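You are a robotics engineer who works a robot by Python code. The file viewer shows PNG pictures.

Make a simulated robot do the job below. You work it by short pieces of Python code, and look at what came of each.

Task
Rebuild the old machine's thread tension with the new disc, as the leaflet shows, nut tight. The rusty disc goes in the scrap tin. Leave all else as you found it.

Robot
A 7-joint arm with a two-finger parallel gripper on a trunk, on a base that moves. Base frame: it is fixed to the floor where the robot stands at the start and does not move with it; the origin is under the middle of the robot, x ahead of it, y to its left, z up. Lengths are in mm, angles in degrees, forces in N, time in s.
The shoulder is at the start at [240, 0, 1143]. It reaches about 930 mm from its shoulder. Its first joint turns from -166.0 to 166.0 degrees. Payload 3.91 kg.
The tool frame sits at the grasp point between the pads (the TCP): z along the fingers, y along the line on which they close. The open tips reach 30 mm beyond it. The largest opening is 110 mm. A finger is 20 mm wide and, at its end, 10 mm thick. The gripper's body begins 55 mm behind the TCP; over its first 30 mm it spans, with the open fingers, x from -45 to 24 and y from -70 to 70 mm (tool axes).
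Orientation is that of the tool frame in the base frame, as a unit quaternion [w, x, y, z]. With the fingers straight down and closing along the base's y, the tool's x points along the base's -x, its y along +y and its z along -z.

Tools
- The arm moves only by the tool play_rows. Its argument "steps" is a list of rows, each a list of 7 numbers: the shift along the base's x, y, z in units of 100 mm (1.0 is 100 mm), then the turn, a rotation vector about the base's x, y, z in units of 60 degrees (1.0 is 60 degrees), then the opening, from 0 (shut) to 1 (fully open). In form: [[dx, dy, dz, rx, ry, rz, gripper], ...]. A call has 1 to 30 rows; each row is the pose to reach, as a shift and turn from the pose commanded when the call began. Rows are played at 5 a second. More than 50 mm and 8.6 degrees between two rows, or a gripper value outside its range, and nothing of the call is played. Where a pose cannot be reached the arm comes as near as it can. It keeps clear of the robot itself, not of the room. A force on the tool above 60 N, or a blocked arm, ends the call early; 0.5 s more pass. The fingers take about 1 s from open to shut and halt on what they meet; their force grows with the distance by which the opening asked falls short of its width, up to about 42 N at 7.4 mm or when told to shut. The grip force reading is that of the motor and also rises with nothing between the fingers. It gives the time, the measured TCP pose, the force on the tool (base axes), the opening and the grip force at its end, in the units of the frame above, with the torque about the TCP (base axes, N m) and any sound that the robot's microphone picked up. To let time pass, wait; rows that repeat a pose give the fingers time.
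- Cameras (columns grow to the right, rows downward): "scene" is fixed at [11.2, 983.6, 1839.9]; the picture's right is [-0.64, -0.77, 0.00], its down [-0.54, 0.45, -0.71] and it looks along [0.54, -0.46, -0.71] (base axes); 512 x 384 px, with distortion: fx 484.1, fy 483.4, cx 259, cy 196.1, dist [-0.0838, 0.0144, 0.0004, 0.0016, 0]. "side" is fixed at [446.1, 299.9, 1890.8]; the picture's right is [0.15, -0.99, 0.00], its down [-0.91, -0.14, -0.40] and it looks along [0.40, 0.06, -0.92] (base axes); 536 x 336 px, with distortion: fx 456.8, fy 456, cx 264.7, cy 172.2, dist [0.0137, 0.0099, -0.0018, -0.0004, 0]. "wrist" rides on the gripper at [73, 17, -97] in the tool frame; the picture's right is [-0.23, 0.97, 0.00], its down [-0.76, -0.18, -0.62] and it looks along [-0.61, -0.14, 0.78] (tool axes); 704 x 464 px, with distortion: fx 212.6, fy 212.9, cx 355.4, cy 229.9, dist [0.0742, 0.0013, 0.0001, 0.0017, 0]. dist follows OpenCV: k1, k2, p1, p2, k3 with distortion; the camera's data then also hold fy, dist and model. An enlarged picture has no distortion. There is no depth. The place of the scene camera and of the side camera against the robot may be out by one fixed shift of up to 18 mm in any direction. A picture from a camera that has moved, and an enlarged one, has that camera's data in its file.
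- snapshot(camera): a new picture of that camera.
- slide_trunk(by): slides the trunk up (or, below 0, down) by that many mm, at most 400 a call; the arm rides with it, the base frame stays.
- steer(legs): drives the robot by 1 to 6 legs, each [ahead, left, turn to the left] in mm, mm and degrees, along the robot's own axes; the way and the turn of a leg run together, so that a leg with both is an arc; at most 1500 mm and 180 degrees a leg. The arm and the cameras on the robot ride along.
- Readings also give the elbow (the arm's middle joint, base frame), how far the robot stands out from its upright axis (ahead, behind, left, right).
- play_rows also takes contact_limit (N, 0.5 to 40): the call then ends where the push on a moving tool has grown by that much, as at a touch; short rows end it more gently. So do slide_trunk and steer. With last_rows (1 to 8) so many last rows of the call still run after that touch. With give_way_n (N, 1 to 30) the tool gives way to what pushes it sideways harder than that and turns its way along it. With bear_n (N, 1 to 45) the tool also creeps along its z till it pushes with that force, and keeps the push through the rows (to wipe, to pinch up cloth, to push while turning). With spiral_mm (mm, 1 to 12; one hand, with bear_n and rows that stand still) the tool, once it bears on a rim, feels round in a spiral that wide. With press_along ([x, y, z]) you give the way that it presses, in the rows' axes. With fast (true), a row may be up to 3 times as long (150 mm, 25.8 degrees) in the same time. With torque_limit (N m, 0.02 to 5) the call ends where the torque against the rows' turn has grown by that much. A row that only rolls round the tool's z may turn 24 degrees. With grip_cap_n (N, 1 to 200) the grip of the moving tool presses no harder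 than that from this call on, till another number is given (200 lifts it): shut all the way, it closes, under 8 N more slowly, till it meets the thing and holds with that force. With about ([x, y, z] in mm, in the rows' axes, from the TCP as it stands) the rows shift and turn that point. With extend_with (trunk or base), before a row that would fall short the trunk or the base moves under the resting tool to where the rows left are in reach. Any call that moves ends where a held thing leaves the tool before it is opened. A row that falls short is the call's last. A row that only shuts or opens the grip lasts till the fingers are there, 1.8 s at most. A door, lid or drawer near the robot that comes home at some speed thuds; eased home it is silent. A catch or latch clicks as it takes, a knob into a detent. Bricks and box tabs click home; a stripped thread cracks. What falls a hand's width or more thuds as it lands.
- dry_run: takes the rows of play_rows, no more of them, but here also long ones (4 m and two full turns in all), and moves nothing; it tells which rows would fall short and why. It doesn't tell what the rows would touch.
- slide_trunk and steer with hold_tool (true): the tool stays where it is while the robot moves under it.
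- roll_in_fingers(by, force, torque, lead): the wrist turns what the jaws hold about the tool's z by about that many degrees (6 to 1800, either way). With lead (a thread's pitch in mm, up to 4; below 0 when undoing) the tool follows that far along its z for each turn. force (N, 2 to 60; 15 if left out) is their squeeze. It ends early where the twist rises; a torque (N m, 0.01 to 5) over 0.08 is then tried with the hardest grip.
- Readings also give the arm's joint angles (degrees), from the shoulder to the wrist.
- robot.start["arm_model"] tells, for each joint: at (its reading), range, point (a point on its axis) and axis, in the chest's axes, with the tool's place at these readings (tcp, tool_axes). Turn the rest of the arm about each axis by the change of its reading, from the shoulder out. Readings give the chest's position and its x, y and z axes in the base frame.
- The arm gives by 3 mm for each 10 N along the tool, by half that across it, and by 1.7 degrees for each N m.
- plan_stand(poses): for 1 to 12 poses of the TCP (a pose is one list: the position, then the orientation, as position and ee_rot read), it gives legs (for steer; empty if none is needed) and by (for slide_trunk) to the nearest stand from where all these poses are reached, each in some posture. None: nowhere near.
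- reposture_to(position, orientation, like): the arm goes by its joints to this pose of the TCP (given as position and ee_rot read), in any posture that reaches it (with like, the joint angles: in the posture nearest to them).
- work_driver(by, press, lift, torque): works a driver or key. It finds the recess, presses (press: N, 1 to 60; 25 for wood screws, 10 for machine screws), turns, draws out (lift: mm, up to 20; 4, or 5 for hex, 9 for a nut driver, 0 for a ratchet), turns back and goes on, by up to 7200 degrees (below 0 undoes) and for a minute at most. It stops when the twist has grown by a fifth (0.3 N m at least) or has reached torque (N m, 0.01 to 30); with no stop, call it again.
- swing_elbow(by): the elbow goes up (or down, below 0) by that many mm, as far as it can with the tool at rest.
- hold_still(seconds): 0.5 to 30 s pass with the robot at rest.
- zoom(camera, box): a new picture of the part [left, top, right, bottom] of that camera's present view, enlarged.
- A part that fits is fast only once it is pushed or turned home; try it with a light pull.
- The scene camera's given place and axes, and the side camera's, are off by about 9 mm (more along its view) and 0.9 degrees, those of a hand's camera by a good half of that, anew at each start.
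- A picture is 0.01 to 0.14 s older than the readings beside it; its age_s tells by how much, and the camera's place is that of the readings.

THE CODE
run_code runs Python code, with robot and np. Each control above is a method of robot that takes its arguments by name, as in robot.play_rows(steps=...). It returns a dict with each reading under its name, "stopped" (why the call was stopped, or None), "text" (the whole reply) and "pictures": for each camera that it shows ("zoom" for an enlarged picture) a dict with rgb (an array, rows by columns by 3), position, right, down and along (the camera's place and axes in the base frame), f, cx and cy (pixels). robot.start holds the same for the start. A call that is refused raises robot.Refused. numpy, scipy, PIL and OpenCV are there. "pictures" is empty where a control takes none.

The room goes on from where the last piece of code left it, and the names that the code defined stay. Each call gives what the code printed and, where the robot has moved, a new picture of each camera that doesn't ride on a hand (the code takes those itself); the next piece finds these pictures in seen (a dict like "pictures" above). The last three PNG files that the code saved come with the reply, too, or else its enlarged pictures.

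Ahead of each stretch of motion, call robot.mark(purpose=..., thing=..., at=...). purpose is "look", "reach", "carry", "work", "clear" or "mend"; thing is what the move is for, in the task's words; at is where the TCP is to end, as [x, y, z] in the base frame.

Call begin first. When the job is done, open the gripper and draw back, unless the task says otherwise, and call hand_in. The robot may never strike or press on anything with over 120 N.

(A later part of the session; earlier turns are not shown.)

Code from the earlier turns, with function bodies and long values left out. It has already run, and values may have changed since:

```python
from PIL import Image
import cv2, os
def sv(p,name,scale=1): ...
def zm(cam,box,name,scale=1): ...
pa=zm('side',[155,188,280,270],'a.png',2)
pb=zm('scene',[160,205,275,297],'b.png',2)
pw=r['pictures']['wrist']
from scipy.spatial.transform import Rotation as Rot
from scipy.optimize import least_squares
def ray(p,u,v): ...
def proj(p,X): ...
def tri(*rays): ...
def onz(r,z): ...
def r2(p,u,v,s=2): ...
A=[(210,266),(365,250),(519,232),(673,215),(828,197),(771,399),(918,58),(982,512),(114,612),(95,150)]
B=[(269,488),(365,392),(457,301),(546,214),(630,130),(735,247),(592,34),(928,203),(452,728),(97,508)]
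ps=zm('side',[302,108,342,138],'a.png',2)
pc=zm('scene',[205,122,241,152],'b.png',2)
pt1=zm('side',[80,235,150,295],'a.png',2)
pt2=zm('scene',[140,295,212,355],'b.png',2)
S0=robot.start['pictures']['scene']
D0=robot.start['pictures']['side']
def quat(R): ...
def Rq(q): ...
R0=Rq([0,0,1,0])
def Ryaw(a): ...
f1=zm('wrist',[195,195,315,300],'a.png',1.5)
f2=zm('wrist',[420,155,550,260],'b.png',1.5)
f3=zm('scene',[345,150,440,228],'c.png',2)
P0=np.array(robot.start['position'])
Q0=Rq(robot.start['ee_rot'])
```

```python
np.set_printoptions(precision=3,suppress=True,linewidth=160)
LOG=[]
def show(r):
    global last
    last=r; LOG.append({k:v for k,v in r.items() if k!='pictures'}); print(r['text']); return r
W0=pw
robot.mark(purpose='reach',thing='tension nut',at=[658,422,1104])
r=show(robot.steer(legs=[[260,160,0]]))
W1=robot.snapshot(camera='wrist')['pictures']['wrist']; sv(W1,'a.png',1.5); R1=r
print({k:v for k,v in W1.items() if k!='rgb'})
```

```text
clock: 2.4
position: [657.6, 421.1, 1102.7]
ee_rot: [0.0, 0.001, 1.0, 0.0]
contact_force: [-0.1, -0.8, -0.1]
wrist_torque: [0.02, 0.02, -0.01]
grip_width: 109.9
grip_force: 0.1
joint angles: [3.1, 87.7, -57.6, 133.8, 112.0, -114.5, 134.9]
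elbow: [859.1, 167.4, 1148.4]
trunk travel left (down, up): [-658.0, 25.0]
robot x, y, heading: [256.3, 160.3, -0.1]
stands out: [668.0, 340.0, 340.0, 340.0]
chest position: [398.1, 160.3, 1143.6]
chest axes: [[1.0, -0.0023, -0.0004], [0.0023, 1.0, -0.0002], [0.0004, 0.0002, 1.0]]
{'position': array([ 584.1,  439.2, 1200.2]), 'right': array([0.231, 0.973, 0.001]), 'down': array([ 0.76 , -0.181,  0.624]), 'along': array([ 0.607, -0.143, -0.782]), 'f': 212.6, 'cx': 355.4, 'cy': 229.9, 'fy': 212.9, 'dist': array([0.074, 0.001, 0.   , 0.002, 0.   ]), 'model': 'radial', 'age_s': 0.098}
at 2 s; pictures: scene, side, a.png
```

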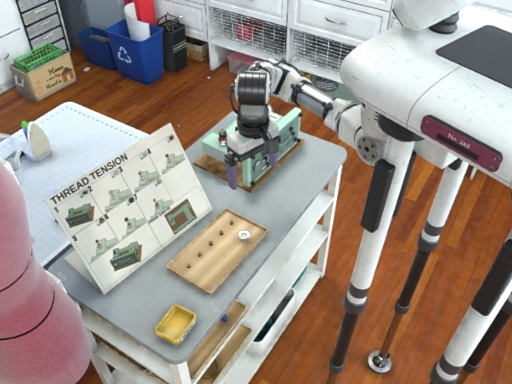

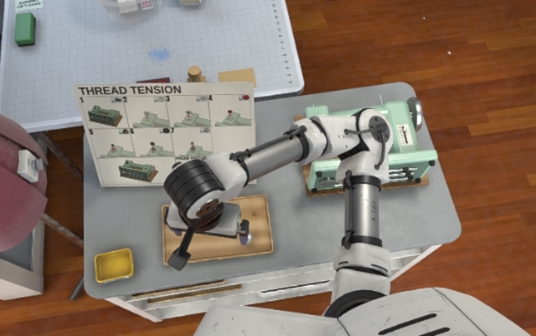

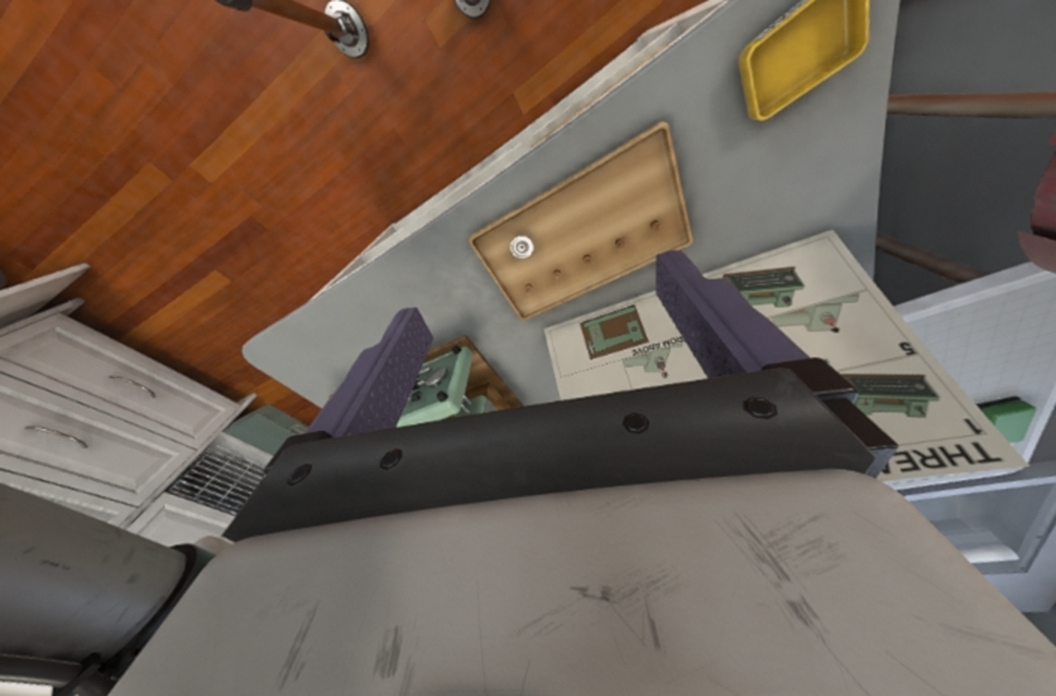

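```python
w1a=zm('wrist',[300,72,480,222],'a.png',2)
w1b=zm('wrist',[325,140,450,205],'b.png',2)
s1=zm('scene',[215,135,290,195],'c.png',2)
print(w1a['position'],w1b['position'])
```

```text
[ 584.1  439.2 1200.2] [ 584.1  439.2 1200.2]
at 2 s; pictures: a.png, b.png, c.png
```

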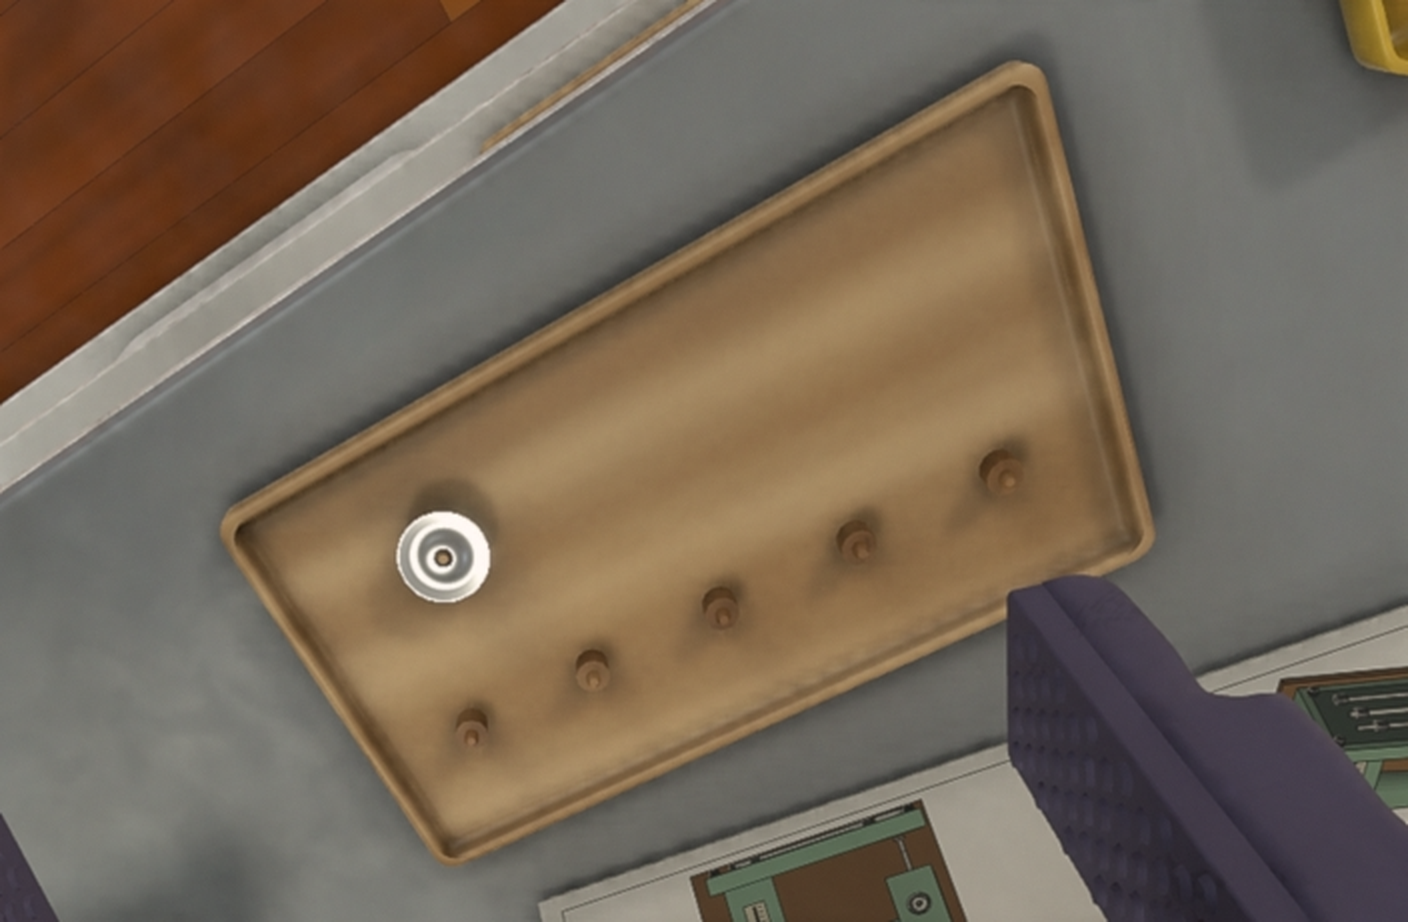

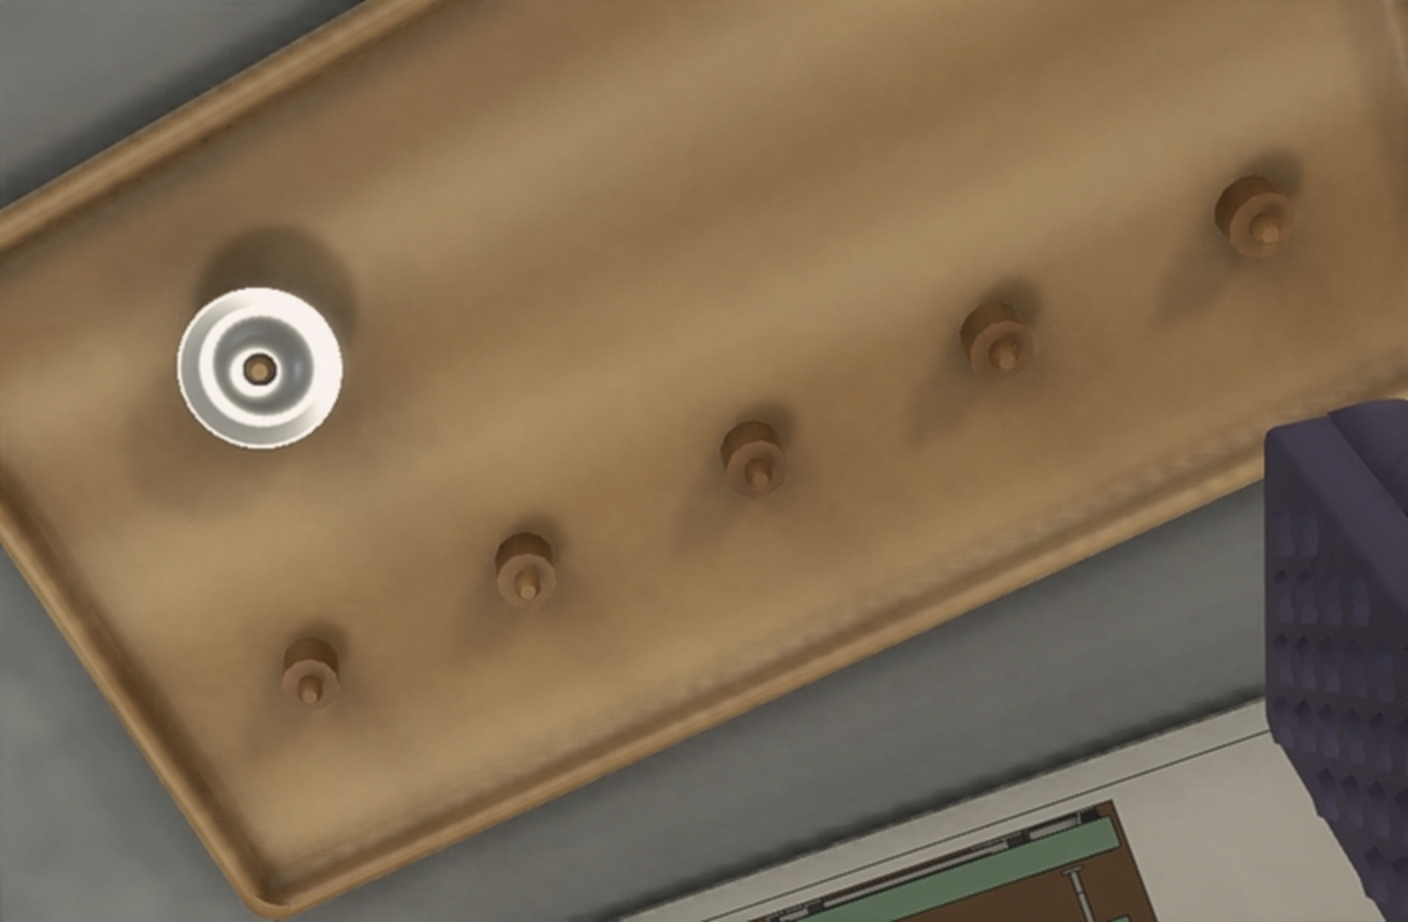

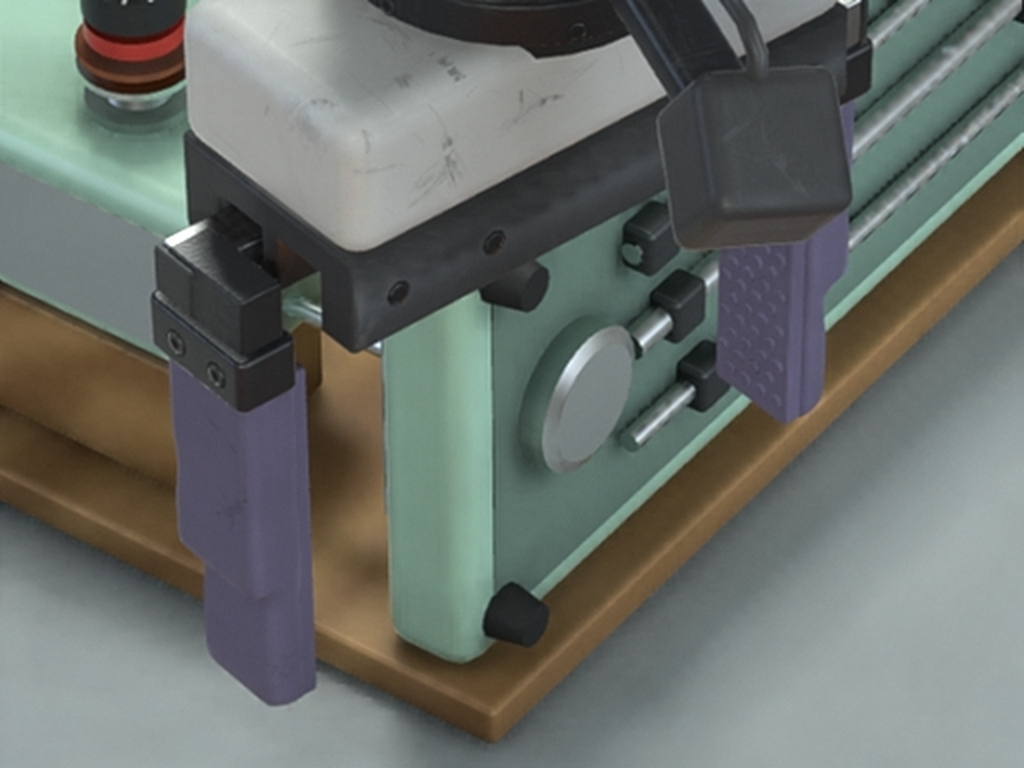

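```python
def camR(p):
    M=np.array([p['right'],p['down'],p['along']]).T
    U,_,Vt=np.linalg.svd(M); return Rot.from_matrix(U@Vt)
CT=np.array([73.,17,-97])
CR=Rot.concatenate([Rq(robot.start['ee_rot']).inv()*camR(W0),Rq(R1['ee_rot']).inv()*camR(W1)]).mean()
STOPS={}
def addstop(name,r,w): STOPS[name]=dict(p=np.array(r['position']),R=Rq(r['ee_rot']),cp=np.array(w['position']),cR=camR(w),g=r['grip_width'])
addstop(0,robot.start,W0);addstop(1,R1,W1)
OBS=[]
def ob(cam,p,stop,pt,uv,s=2,sig=2.):
    u=(uv[0]+.5)/s-.5;v=(uv[1]+.5)/s-.5
    assert 'dist' not in p
    OBS.append(dict(cam=cam,stop=stop,pt=pt,xy=np.array([(u-p['cx'])/p['f'],(v-p['cy'])/p['f']]),sig=sig/s/p['f']))
names=['p5','p4','p3','p2','p1','p0','t1','t2','t3','t4']
for n,a,b in zip(names,A,B):
    sg=1.5 if n[0]=='p' else 4
    ob('side',pa,None,n,a,sig=sg);ob('scene',pb,None,n,b,sig=sg)
ob('side',ps,None,'nut',(560,218));ob('scene',pc,None,'nut',(500,195))
for n,uv in zip(names,[(1271,234),(1007,360),(760,479),(528,592),(309,696),(259,370)]): ob('wrist',w1b,1,n,uv)
for n,uv in zip(names[6:],[(449,860),(227,524),(1030,70),(1146,549)]): ob('wrist',w1a,1,n,uv,sig=5)
for n,uv in [('p0',(177,564)),('p1',(162,677)),('p2',(275,639)),('p3',(393,600))]: ob('wrist',f2,0,n,uv,1.5,4)
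ob('wrist',f1,0,(10,-55,30),(663,63),1.5,3);ob('wrist',f1,0,(-10,-55,30),(735,201),1.5,3)
ob('wrist',f2,0,(10,55,30),(241,96),1.5,3);ob('wrist',f2,0,(-10,55,30),(240,266),1.5,4)
ob('scene',f3,0,(10,-55,30),(612,451));ob('scene',f3,0,(-10,-55,30),(545,407))
ob('scene',s1,1,(10,-55,30),(785,424));ob('scene',s1,1,(-10,-55,30),(717,376))
FIX={'scene':(np.array(pb['position']),camR(pb)),'side':(np.array(pa['position']),camR(pa))}
PTS={}
EXTRA=[]
def BA(verbose=True):
    global CAL,TP
    pn=sorted({o['pt'] for o in OBS if isinstance(o['pt'],str)}); sn=list(STOPS)
    x0=np.concatenate([np.zeros(18+6*len(sn))]+[PTS.get(n,np.array([900,400,750.])) for n in pn])
    def unpack(x):
        cal={}
        for i,c in enumerate(['scene','side']):
            cal[c]=(FIX[c][0]+x[6*i:6*i+3],FIX[c][1]*Rot.from_rotvec(x[6*i+3:6*i+6],degrees=True))
        cal['wrist']=(CT+x[12:15],CR*Rot.from_rotvec(x[15:18],degrees=True))
        tp={s:(STOPS[s]['p']+x[18+6*i:21+6*i],Rot.from_rotvec(x[21+6*i:24+6*i],degrees=True)*STOPS[s]['R']) for i,s in enumerate(sn)}
        k=18+6*len(sn)
        return cal,tp,{n:x[k+3*i:k+3*i+3] for i,n in enumerate(pn)}
    def res(x,det=False):
        cal,tp,pts=unpack(x); out=[]
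        cm={c:(v[0],v[1].as_matrix()) for c,v in cal.items()}; tm={s:(v[0],v[1].as_matrix()) for s,v in tp.items()}
        for o in OBS:
            if isinstance(o['pt'],str): X=pts[o['pt']]
            else: X=tm[o['stop']][0]+tm[o['stop']][1]@np.array(o['pt'],float)
            if o['cam']=='wrist': X=(X-tm[o['stop']][0])@tm[o['stop']][1]
            c=(X-cm[o['cam']][0])@cm[o['cam']][1]
            out.append((c[:2]/c[2]-o['xy'])/o['sig'])
        if det: return out
        out+= [x[0:3]/12,x[3:6]/.7,x[6:9]/12,x[9:12]/.7,x[12:15]/3.5,x[15:18]/.4]
        for i,s in enumerate(sn):
            S=STOPS[s];k=3 if s==0 else 1
            out+=[x[18+6*i:21+6*i]/.7/k,x[21+6*i:24+6*i]/.1/k,(tp[s][0]+tp[s][1].apply(CT)-S['cp'])/.7/k,(tp[s][1]*CR*S['cR'].inv()).as_rotvec(degrees=True)/.1/k]
        for f in EXTRA: out.append(np.atleast_1d(f(pts,tp)))
        return np.concatenate(out)
    sol=least_squares(res,x0,loss='soft_l1',f_scale=2,x_scale='jac')
    CAL,TP,pts=unpack(sol.x);PTS.update(pts)
    sd=np.sqrt(np.diag(np.linalg.pinv(sol.jac.T@sol.jac)))
    if verbose:
        print('cost',sol.cost);print(sol.x[:18].reshape(3,6));print('sd wrist',sd[12:18])
        k=18+6*len(sn)
        for i,n in enumerate(pn): print(n,pts[n],sd[k+3*i:k+3*i+3])
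        for i,s in enumerate(sn): print('stop',s,TP[s][0],sol.x[18+6*i:24+6*i])
        for o,e in zip(OBS,res(sol.x,True)):
            if np.abs(e).max()>2.5: print('out',o['cam'],o['stop'],o['pt'],e)
BA()
```

```text
cost 14.048975167296106
[[ -7.617 -18.909 -10.857   0.831   0.446   0.193]
 [ -3.482  -4.214  11.354  -0.056   0.332   0.382]
 [  2.038  -0.032  -3.822   0.251   0.054   0.101]]
sd wrist [0.665 0.912 0.609 0.274 0.291 0.17 ]
nut [1044.913  228.946  899.949] [4.501 3.014 4.635]
p0 [749.87  382.791 755.844] [2.288 1.969 3.55 ]
p1 [820.401 375.019 753.793] [2.706 2.115 3.797]
p2 [807.006 423.944 754.736] [2.595 1.979 3.663]
p3 [794.116 472.654 754.769] [2.49  1.911 3.514]
p4 [781.147 521.221 754.858] [2.402 1.905 3.366]
p5 [768.562 570.003 754.534] [2.341 1.961 3.262]
t1 [874.06  352.508 747.801] [3.586 2.489 5.128]
t2 [725.223 312.126 748.164] [2.638 2.454 4.766]
t3 [655.18  577.423 747.224] [2.148 1.991 3.75 ]
t4 [804.166 616.984 748.509] [2.885 2.299 4.112]
stop 0 [ 397.135  261.841 1103.416] [-0.965 -0.659 -0.884 -0.012 -0.045 -0.044]
stop 1 [ 657.437  421.646 1102.979] [-0.163  0.546  0.279  0.013 -0.002 -0.023]
at 2 s; pictures: none, as the robot has not moved
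```

```python
YAW=-35
RG=Ryaw(YAW)
CP=TP[1][0].copy(); CQ=TP[1][1]; CG=110.
def path(wps,R=None,g=None,v=42.,vend=None,blend=25.,acc=16.,gspan=(0,1),rspan=(0,1),v0=None):
    """smooth rows through waypoints (commanded coordinates)"""
    P=[CP]+[np.array(w,float) for w in wps]
    pts=[P[0]]
    for i in range(1,len(P)-1):
        a,b=P[i]-P[i-1],P[i+1]-P[i];la,lb=np.linalg.norm(a),np.linalg.norm(b)
        s=P[i]-a/la*min(blend,la*.5);e=P[i]+b/lb*min(blend,lb*.5)
        for t in np.linspace(0,1,15): pts.append((1-t)**2*s+2*t*(1-t)*P[i]+t*t*e)
    pts.append(P[-1]);pts=np.array(pts)
    S=np.r_[0,np.cumsum(np.linalg.norm(np.diff(pts,axis=0),axis=1))];L=S[-1]
    rv=((R if R is not None else CQ)*CQ.inv()).as_rotvec(degrees=True)
    g=CG if g is None else g
    n=1
    while True:
        k=np.arange(n); st=np.minimum(v,np.minimum((v0 or acc*.6)+acc*k,(vend or acc*.6)+acc*k[::-1]))
        f=np.cumsum(st)/st.sum(); fr=np.clip((f-rspan[0])/(rspan[1]-rspan[0]),0,1)
        if st.sum()>=L and np.linalg.norm(rv)*np.diff(np.r_[0,fr]).max()<8: break
        n+=1
    rows=[]
    for t,tr in zip(f,fr):
        p=np.array([np.interp(t*L,S,pts[:,j]) for j in range(3)])
        tg=np.clip((t-gspan[0])/(gspan[1]-gspan[0]),0,1)
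        rows.append([*((p-CP)/100),*(rv*tr/60),float(np.clip((CG+(g-CG)*tg)/110,0,1))])
    return [[float(x) for x in r] for r in rows],P[-1],(R if R is not None else CQ),g
def brief(r):
    global last
    last=r; LOG.append({k:v for k,v in r.items() if k!='pictures'})
    skip=('trunk travel','robot x','stands out','chest axes','elbow')
    print(' | '.join(l for l in r['text'].split('\n') if not l.startswith(skip))); return r
def go(wps,R=None,g=None,kw={},**k):
    global CP,CQ,CG
    rows,p,q,gg=path(wps,R,g,**k)
    r=brief(robot.play_rows(steps=rows,**kw))
    if r['stopped']: print('STOPPED',r['stopped']); CP=np.array(r['position']); CG=gg
    else: CP,CQ,CG=p,q,gg
    print('cmd',CP,'rows',len(rows))
    return r
rows,*_=path([[1010,245,1060],[1045,229,1000]],RG,40,blend=60)
print(robot.dry_run(steps=rows)['text'])
```

```text
every row is in reach
at 2 s; pictures: scene, side
```

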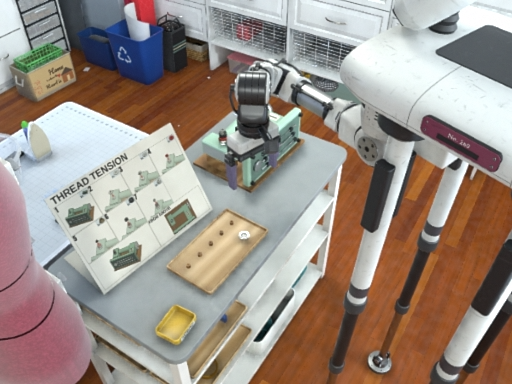

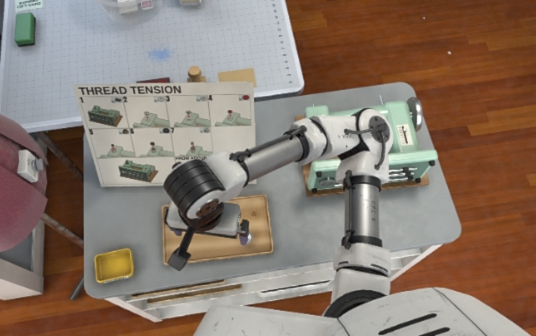

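```python
robot.mark(purpose='reach',thing='tension nut',at=[1045,229,1000])
r=go([[1010,245,1060],[1045,229,1000]],RG,38,blend=60)
def toolpose(r,w):
    R=Rot.concatenate([Rq(r['ee_rot']),camR(w)*CR.inv()]).mean()
    return (np.array(r['position'])+np.array(w['position'])-R.apply(CT))/2,R
def campose(cam,stop=None):
    if cam!='wrist': return CAL[cam]
    p,R=TP[stop]; return p+R.apply(CAL['wrist'][0]),R*CAL['wrist'][1]
def fixp(p,cam,stop=None):
    o,R=campose(cam,stop);M=R.as_matrix();q=dict(p);q.update(position=o,right=M[:,0],down=M[:,1],along=M[:,2]);return q
BASEP={'wrist':W0,'scene':S0,'side':D0}
def newstop(r=None,add=True):
    global ST
    r=r or last
    w=robot.snapshot(camera='wrist')['pictures']['wrist']
    ST=max(list(STOPS)+list(TP))+1
    if add: addstop(ST,r,w)
    TP[ST]=toolpose(r,w)
    print('stop',ST,'read',r['position'],'cam-derived',np.array(w['position'])-TP[ST][1].apply(CT),'rot err',(TP[ST][1]*RG.inv()).as_rotvec(degrees=True))
    return w
def look(cam,X,half,name,s=2):
    p=fixp(BASEP[cam],cam,ST);u,v=proj(p,X)[0]
    H,W=p['rgb'].shape[:2]
    d=np.dot(np.array(X)-p['position'],p['along']);h=half*p['f']/d;w=h*W/H
    box=[int(max(0,u-w)),int(max(0,v-h)),int(min(W,u+w+1)),int(min(H,v+h+1))]
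    return zm(cam,box,name,s)
w=newstop()
w2a=look('wrist',PTS['nut']+[0,0,25],55,'a.png')
s2=look('scene',PTS['nut']+[0,0,25],70,'b.png')
sv(w,'c.png',1.5)
```

```text
clock: 5.7 | position: [1043.5, 227.7, 999.1] | ee_rot: [-0.001, 0.299, 0.954, -0.001] | contact_force: [0.2, -0.3, 0.1] | wrist_torque: [0.01, -0.03, -0.01] | grip_width: 39.1 | grip_force: 0.3 | joint angles: [38.7, 92.6, -84.3, 91.8, 92.9, -95.7, 88.0] | joints allow a turn about the tool's z of: [80.0, -260.0] | chest position: [398.6, 159.8, 1147.8]
cmd [1045.  229. 1000.] rows 14
stop 2 read [1043.5, 227.7, 999.1] cam-derived [1043.455  227.416 1000.445] rot err [-0.102  0.177  0.212]
at 6 s; pictures: scene, side, a.png, b.png, c.png
```

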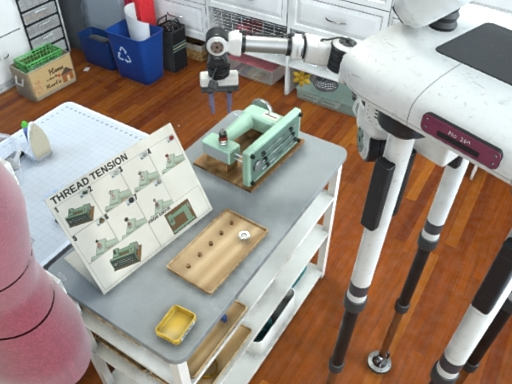

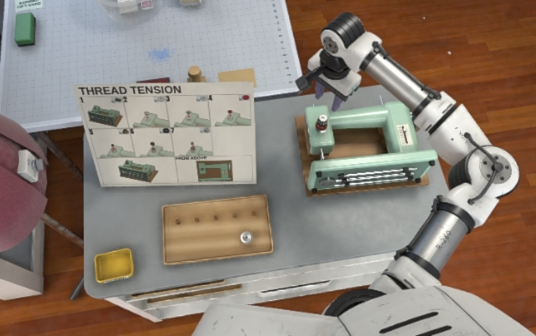

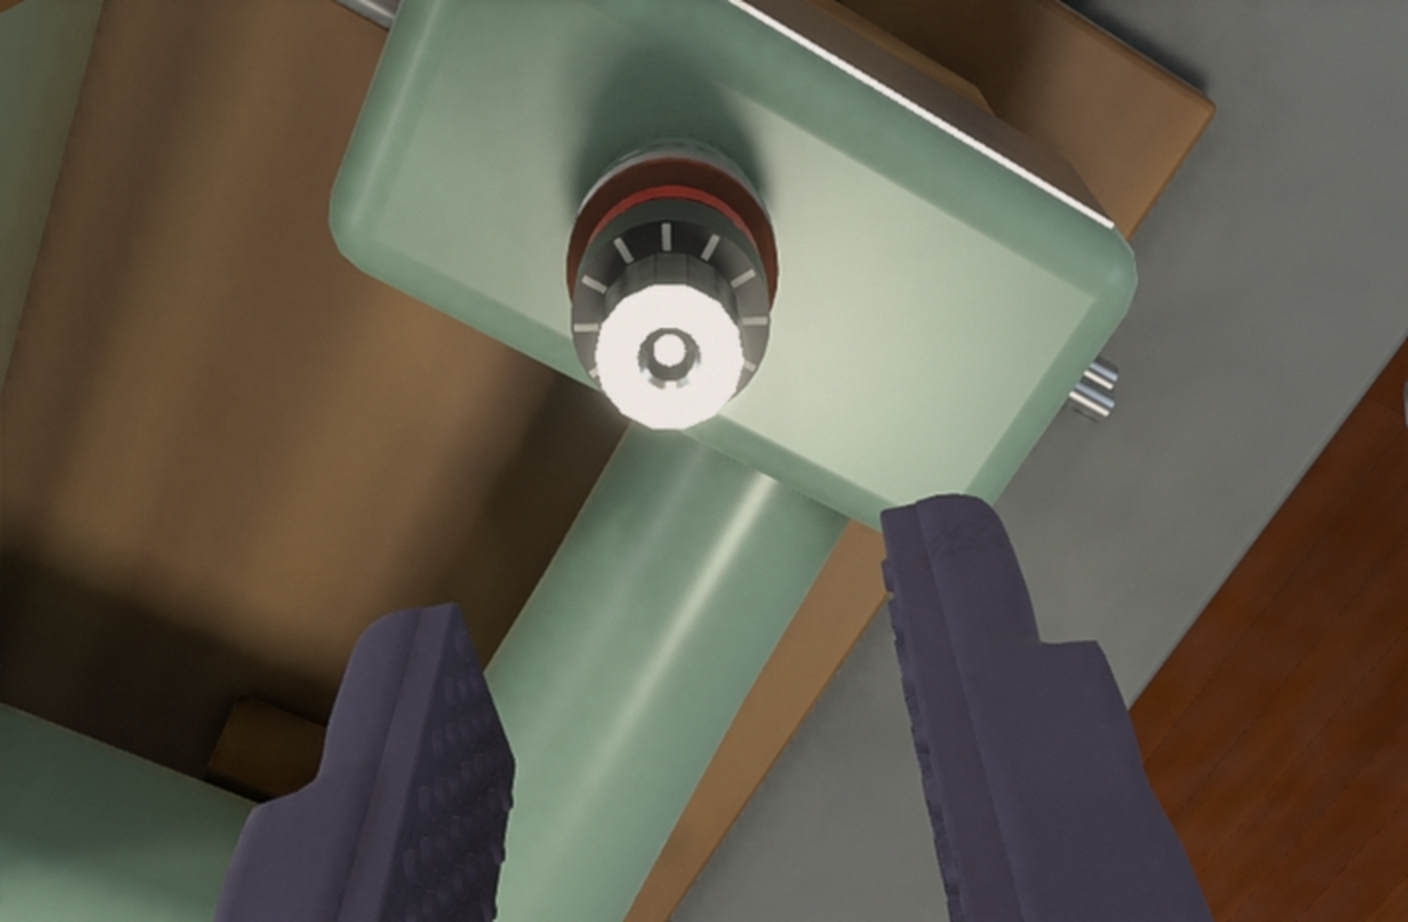

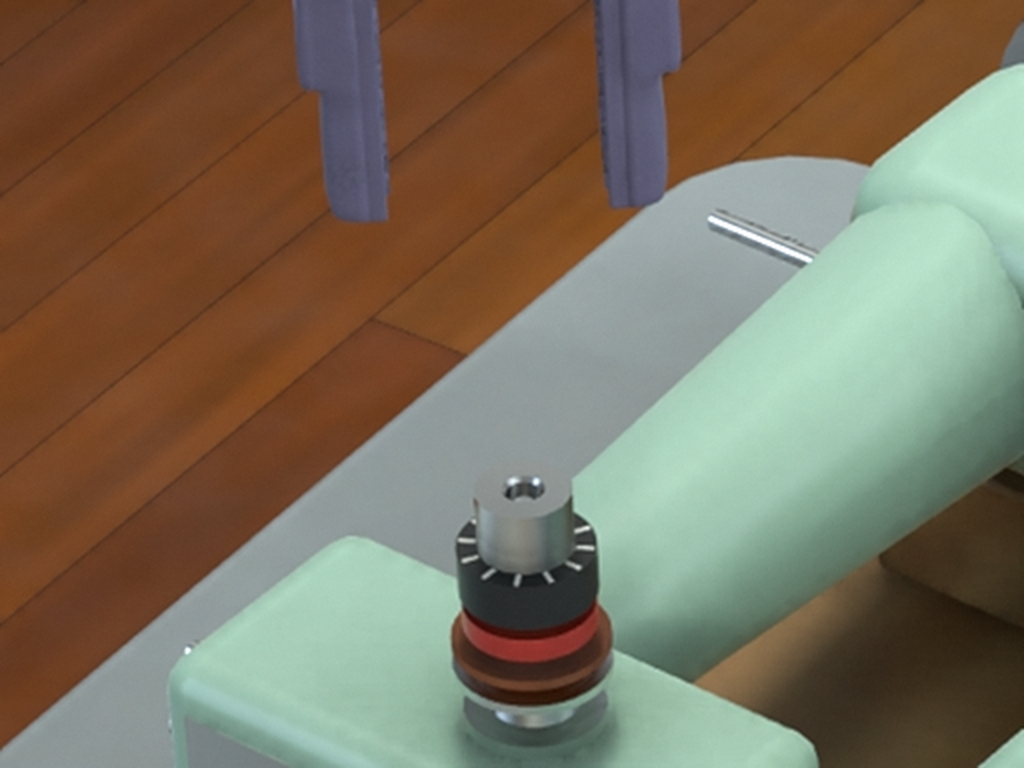

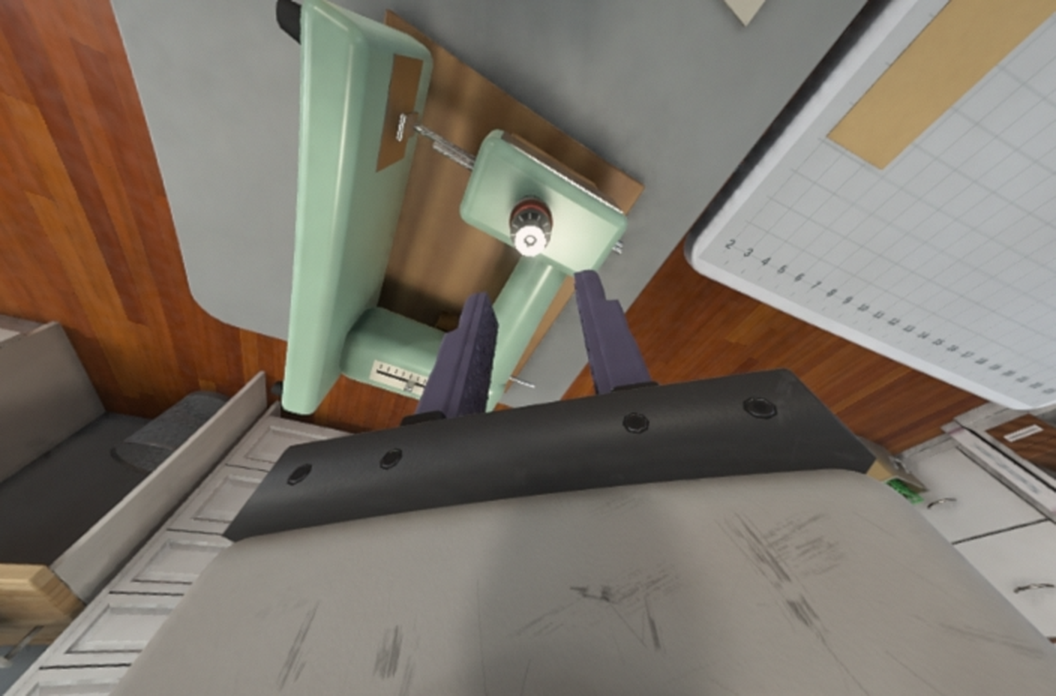

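```python
d2=look('side',PTS['nut']+[0,0,40],42,'a.png')
w2b=look('wrist',PTS['nut']+[0,0,-10],28,'b.png')
s2b=look('scene',PTS['p2']+[0,0,-10],55,'c.png')
```

```text
at 6 s; pictures: a.png, b.png, c.png
```

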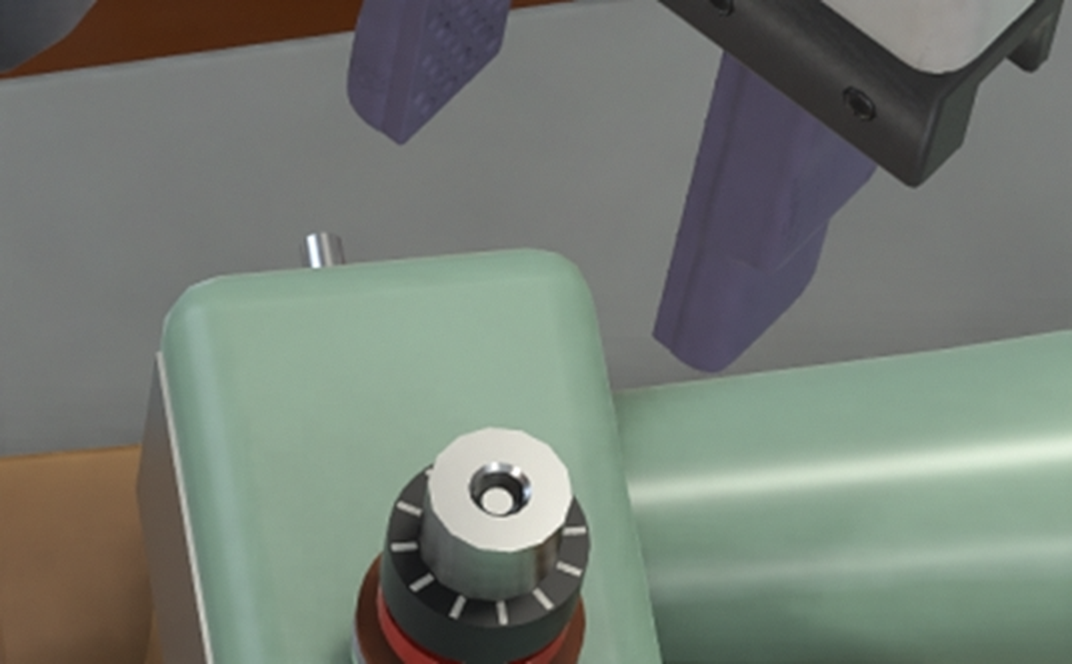

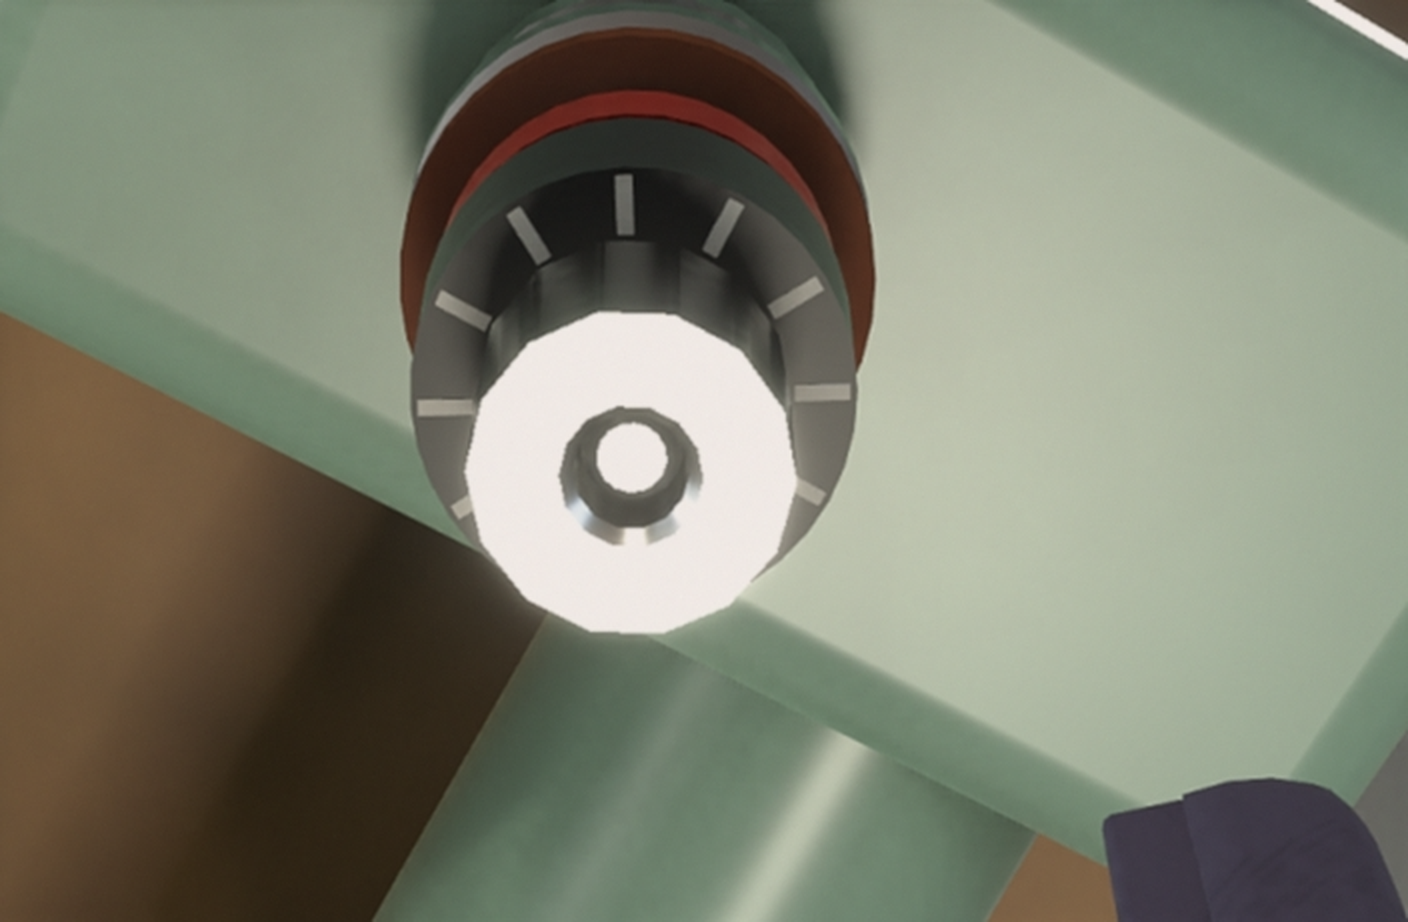

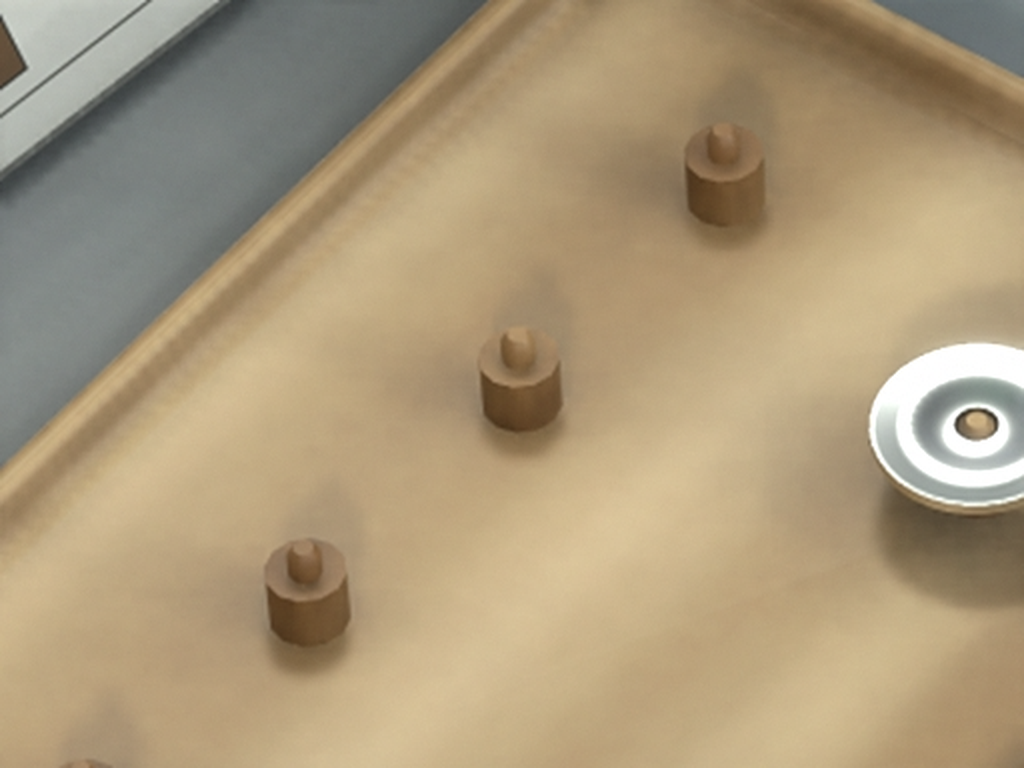

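```python
h=19.55
ob('wrist',w2b,2,'nut',(631,475),sig=3);ob('wrist',w2b,2,'stud',(632,457),sig=3);ob('side',ps,None,'stud',(556,232))
for n,a,b,c in [('k136',(625,204),(491,333),(468,326)),('k106',(724,227),(448,323),(448,285)),('k076',(797,297),(420,301),(453,240)),('k166',(530,235),(538,328),(511,354)),('k196',(463,310),(577,311),(563,361)),('k226',(445,408),(593,284),(610,345))]:
    ob('wrist',w2b,2,n,a,sig=3);ob('scene',pc,None,n,b);ob('side',ps,None,n,c)
ob('wrist',w2a,2,(10,-h,30),(456,602),sig=3);ob('wrist',w2a,2,(-10,-h,30),(515,762),sig=3);ob('wrist',w2a,2,(10,h,30),(880,511),sig=3)
ob('scene',s2,2,(10,h,30),(388,220));ob('scene',s2,2,(10,-h,30),(609,209))
ob('side',d2,2,(10,h,30),(402,145));ob('side',d2,2,(-10,h,30),(502,50));ob('side',d2,2,(10,-h,30),(652,335))
BA()
```

```text
cost 3958.283176343562
[[-20.071 102.66  -85.65    5.523   4.204  -3.757]
 [446.934 107.619   9.138 -24.705   2.215   3.032]
 [ 19.857   0.874 -30.509   0.063  -0.854  -2.783]]
sd wrist [1.116 1.174 1.752 0.282 0.213 0.251]
k076 [1001.35   279.99   940.714] [0.594 0.386 0.788]
k106 [995.877 279.889 940.455] [0.575 0.385 0.776]
k136 [991.565 276.974 940.36 ] [0.555 0.403 0.772]
k166 [ 968.204  301.762 1153.868] [0.549 0.529 0.052]
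k196 [988.87  266.519 941.455] [0.569 0.402 0.78 ]
k226 [991.199 262.14  942.649] [0.571 0.398 0.789]
nut [1000.832  269.173  952.58 ] [0.598 0.39  0.832]
p0 [715.202 398.342 795.738] [0.636 0.889 1.111]
p1 [778.164 393.506 800.702] [0.888 0.511 1.179]
p2 [767.795 439.073 792.888] [0.791 0.503 1.171]
p3 [757.126 485.366 785.193] [0.611 0.438 0.962]
p4 [745.833 532.364 777.717] [0.595 0.449 0.931]
p5 [733.455 579.815 771.636] [0.877 0.652 1.272]
stud [1000.43   269.031  948.621] [0.565 0.607 1.814]
t1 [822.545 373.573 803.54 ] [1.578 1.553 2.377]
t2 [687.357 337.274 805.923] [1.06  1.432 2.189]
t3 [622.081 588.307 766.174] [1.478 1.29  2.395]
t4 [767.427 622.122 759.641] [1.058 1.209 2.109]
stop 0 [ 397.897  267.586 1109.385] [-0.203  5.086  5.085  0.893 -0.26   1.568]
stop 1 [ 655.334  445.734 1101.143] [-2.266 24.634 -1.557  0.223  1.433 -0.021]
stop 2 [1027.304  252.324 1015.074] [-16.196  24.624  15.974   7.612   3.119   0.624]
out side None p5 [-2.009  6.598]
out scene None p5 [-2.785  0.492]
out side None p2 [ 0.824 -2.514]
out side None p1 [ 0.349 -2.889]
out scene None p1 [ 3.726 -1.53 ]
out side None p0 [15.227 -0.559]
out scene None t1 [ 2.932 -0.43 ]
out side None t3 [9.273 4.96 ]
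out side None nut [1.459 3.006]
out wrist 1 p5 [-6.187  1.357]
out wrist 1 p2 [ 1.724 -3.061]
out wrist 1 p1 [ 1.062 -3.006]
out wrist 1 p0 [ 3.671 -1.061]
out wrist 1 t4 [-5.121 -0.357]
out wrist 0 p0 [ 2.687 -0.018]
out wrist 0 p1 [2.978 0.924]
out wrist 0 (10, -55, 30) [47.901 -6.051]
out wrist 0 (-10, -55, 30) [ 40.996 -11.258]
out wrist 0 (10, 55, 30) [-10.965  22.54 ]
out wrist 0 (-10, 55, 30) [-8.551 10.534]
out wrist 2 nut [3.306 0.17 ]
out side None k136 [-7.593  0.25 ]
out wrist 2 k106 [-5.137  0.25 ]
out side None k106 [-10.665  -3.308]
out wrist 2 k076 [-6.711  0.061]
out side None k076 [-10.886  -9.692]
out scene None k166 [  -1.707 -745.535]
out scene None k196 [-2.805  0.06 ]
out wrist 2 (10, -19.55, 30) [36.699  2.421]
out wrist 2 (-10, -19.55, 30) [30.414 -3.406]
out wrist 2 (10, 19.55, 30) [ 9.465 14.322]
out scene 2 (10, 19.55, 30) [ 7.779 23.879]
out scene 2 (10, -19.55, 30) [ 3.125 39.73 ]
out side 2 (10, 19.55, 30) [47.303 23.867]
out side 2 (-10, 19.55, 30) [54.589 -0.049]
out side 2 (10, -19.55, 30) [61.287 48.776]
at 6 s; pictures: none, as the robot has not moved
```

```python
def obray(o,nominal=False):
    if nominal:
        if o['cam']=='wrist': c=(STOPS[o['stop']]['cp'],STOPS[o['stop']]['cR'])
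        else: c=FIX[o['cam']]
    else: c=campose(o['cam'],o['stop'])
    d=c[1].apply([*o['xy'],1]);return c[0],d/np.linalg.norm(d)
def initpts(all=False):
    for n in {o['pt'] for o in OBS if isinstance(o['pt'],str)}:
        if all or n not in PTS: PTS[n]=tri(*[obray(o,all) for o in OBS if o['pt']==n])[0]
initpts(True);BA()
```

```text
cost 37.9226279452733
[[ -0.356 -15.585 -18.112   0.997   0.833   0.188]
 [ -3.423  -0.536   2.99   -0.028   0.573   0.452]
 [  1.683   1.017  -3.456   0.236  -0.294   0.006]]
sd wrist [0.423 0.565 0.483 0.148 0.178 0.156]
k076 [1042.277  239.415  890.623] [0.68  0.617 0.893]
k106 [1036.389  239.465  890.538] [0.668 0.613 0.877]
k136 [1031.234  236.65   890.643] [0.659 0.611 0.867]
k166 [1028.272  231.558  890.631] [0.655 0.611 0.866]
k196 [1028.149  225.588  890.542] [0.657 0.614 0.876]
k226 [1031.064  220.489  890.623] [0.664 0.618 0.891]
nut [1038.992  228.575  903.693] [0.654 0.602 0.868]
p0 [748.161 380.95  758.94 ] [0.991 1.077 1.773]
p1 [817.914 373.067 757.219] [1.072 1.054 1.718]
p2 [804.886 421.602 757.723] [1.101 1.067 1.8  ]
p3 [792.332 469.948 757.372] [1.108 1.096 1.835]
p4 [779.666 518.173 757.131] [1.129 1.152 1.907]
p5 [767.361 566.622 756.514] [1.132 1.238 1.927]
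stud [1039.138  228.508  900.278] [0.689 0.618 1.08 ]
t1 [870.823 350.629 751.656] [2.151 1.44  3.431]
t2 [723.404 310.981 751.852] [1.622 1.547 3.391]
t3 [655.021 574.332 749.026] [1.386 1.534 2.86 ]
t4 [802.864 613.061 750.297] [1.825 1.557 3.057]
stop 0 [ 398.17   262.639 1103.599] [ 0.07   0.139 -0.701  0.047 -0.136 -0.001]
stop 1 [ 657.344  421.355 1102.933] [-0.256  0.255  0.233 -0.     0.004 -0.046]
stop 2 [1043.436  227.722  999.821] [-0.064  0.022  0.721 -0.006  0.045  0.026]
out wrist 2 (10, 19.55, 30) [-2.619 -0.239]
out side 2 (10, -19.55, 30) [-3.51  -1.366]
at 6 s; pictures: none, as the robot has not moved
```

```python
for o in OBS:
    if not isinstance(o['pt'],str): x,y,z=o['pt']; o['pt']=(x,y+np.sign(y)*.45,z)
BA()
ST=2
pcf=fixp(pc,'scene')
AX=PTS['nut'][:2].copy()
def edge_z(p,uv,rad,ax=None,s=2):
    ax=AX if ax is None else ax
    o,d=r2(p,*uv,s);a=d[0]**2+d[1]**2;m=o[:2]-ax[:2];b=2*m@d[:2];c=m@m-rad**2
    t=(-b-np.sqrt(b*b-4*a*c))/2/a;return (o+t*d)[2]
def sil(p,uv,ax=None,s=2):
    ax=AX if ax is None else ax
    o,d=r2(p,*uv,s);m=o[:2]-ax[:2];t=-(m@d[:2])/(d[:2]@d[:2]);X=o+t*d;return round(np.linalg.norm(X[:2]-ax[:2]),2),round(X[2],2)
for n,l,r_ in [('nut',(425,205),(574,190)),('dial',(398,285),(612,277)),('red',(408,395),(615,385)),('rust',(391,422),(635,415))]: print(n,sil(pcf,l),sil(pcf,r_))
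def crop(p,box,name,k,s=2):
    im=Image.fromarray(p['rgb']);b=[x/s for x in box]
    im.resize((int((box[2]-box[0])*k),int((box[3]-box[1])*k)),Image.BICUBIC,box=b).save(name)
crop(pc,(360,140,680,620),'a.png',2)
```

```text
cost 24.73137885966313
[[ -1.59  -16.433 -16.44    0.954   0.774   0.212]
 [ -6.099  -0.842   4.901   0.046   0.542   0.476]
 [  2.259   0.833  -4.724   0.289  -0.203   0.042]]
sd wrist [0.419 0.544 0.467 0.146 0.173 0.15 ]
k076 [1042.176  239.727  890.849] [0.674 0.61  0.889]
k106 [1036.258  239.783  890.783] [0.662 0.606 0.873]
k136 [1031.082  236.962  890.896] [0.654 0.604 0.862]
k166 [1028.109  231.855  890.882] [0.65  0.604 0.862]
k196 [1027.99   225.866  890.782] [0.652 0.607 0.871]
k226 [1030.924  220.749  890.845] [0.659 0.611 0.886]
nut [1038.888  228.826  903.912] [0.648 0.595 0.863]
p0 [747.313 381.686 759.841] [0.978 1.047 1.757]
p1 [817.164 373.805 757.998] [1.061 1.026 1.705]
p2 [804.077 422.377 758.643] [1.088 1.036 1.784]
p3 [791.476 470.75  758.415] [1.093 1.064 1.818]
p4 [778.773 518.995 758.283] [1.111 1.117 1.887]
p5 [766.437 567.461 757.76 ] [1.112 1.2   1.905]
stud [1039.02   228.777  900.546] [0.684 0.612 1.078]
t1 [870.207 351.326 752.281] [2.15  1.422 3.43 ]
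t2 [722.552 311.668 752.623] [1.623 1.529 3.404]
t3 [654.006 575.157 750.357] [1.363 1.499 2.84 ]
t4 [801.943 613.95  751.619] [1.811 1.524 3.046]
stop 0 [ 397.798  262.532 1103.544] [-0.302  0.032 -0.756  0.05  -0.139 -0.015]
stop 1 [ 657.287  421.397 1102.94 ] [-0.313  0.297  0.24   0.003  0.011 -0.044]
stop 2 [1043.532  227.695  999.812] [ 0.032 -0.005  0.712 -0.012  0.043  0.024]
nut (np.float64(9.44), np.float64(903.03)) (np.float64(9.33), np.float64(904.27))
dial (np.float64(13.46), np.float64(890.91)) (np.float64(13.57), np.float64(890.6))
red (np.float64(13.07), np.float64(873.61)) (np.float64(13.28), np.float64(873.64))
rust (np.float64(15.45), np.float64(869.51)) (np.float64(15.64), np.float64(868.78))
at 6 s; pictures: a.png
```

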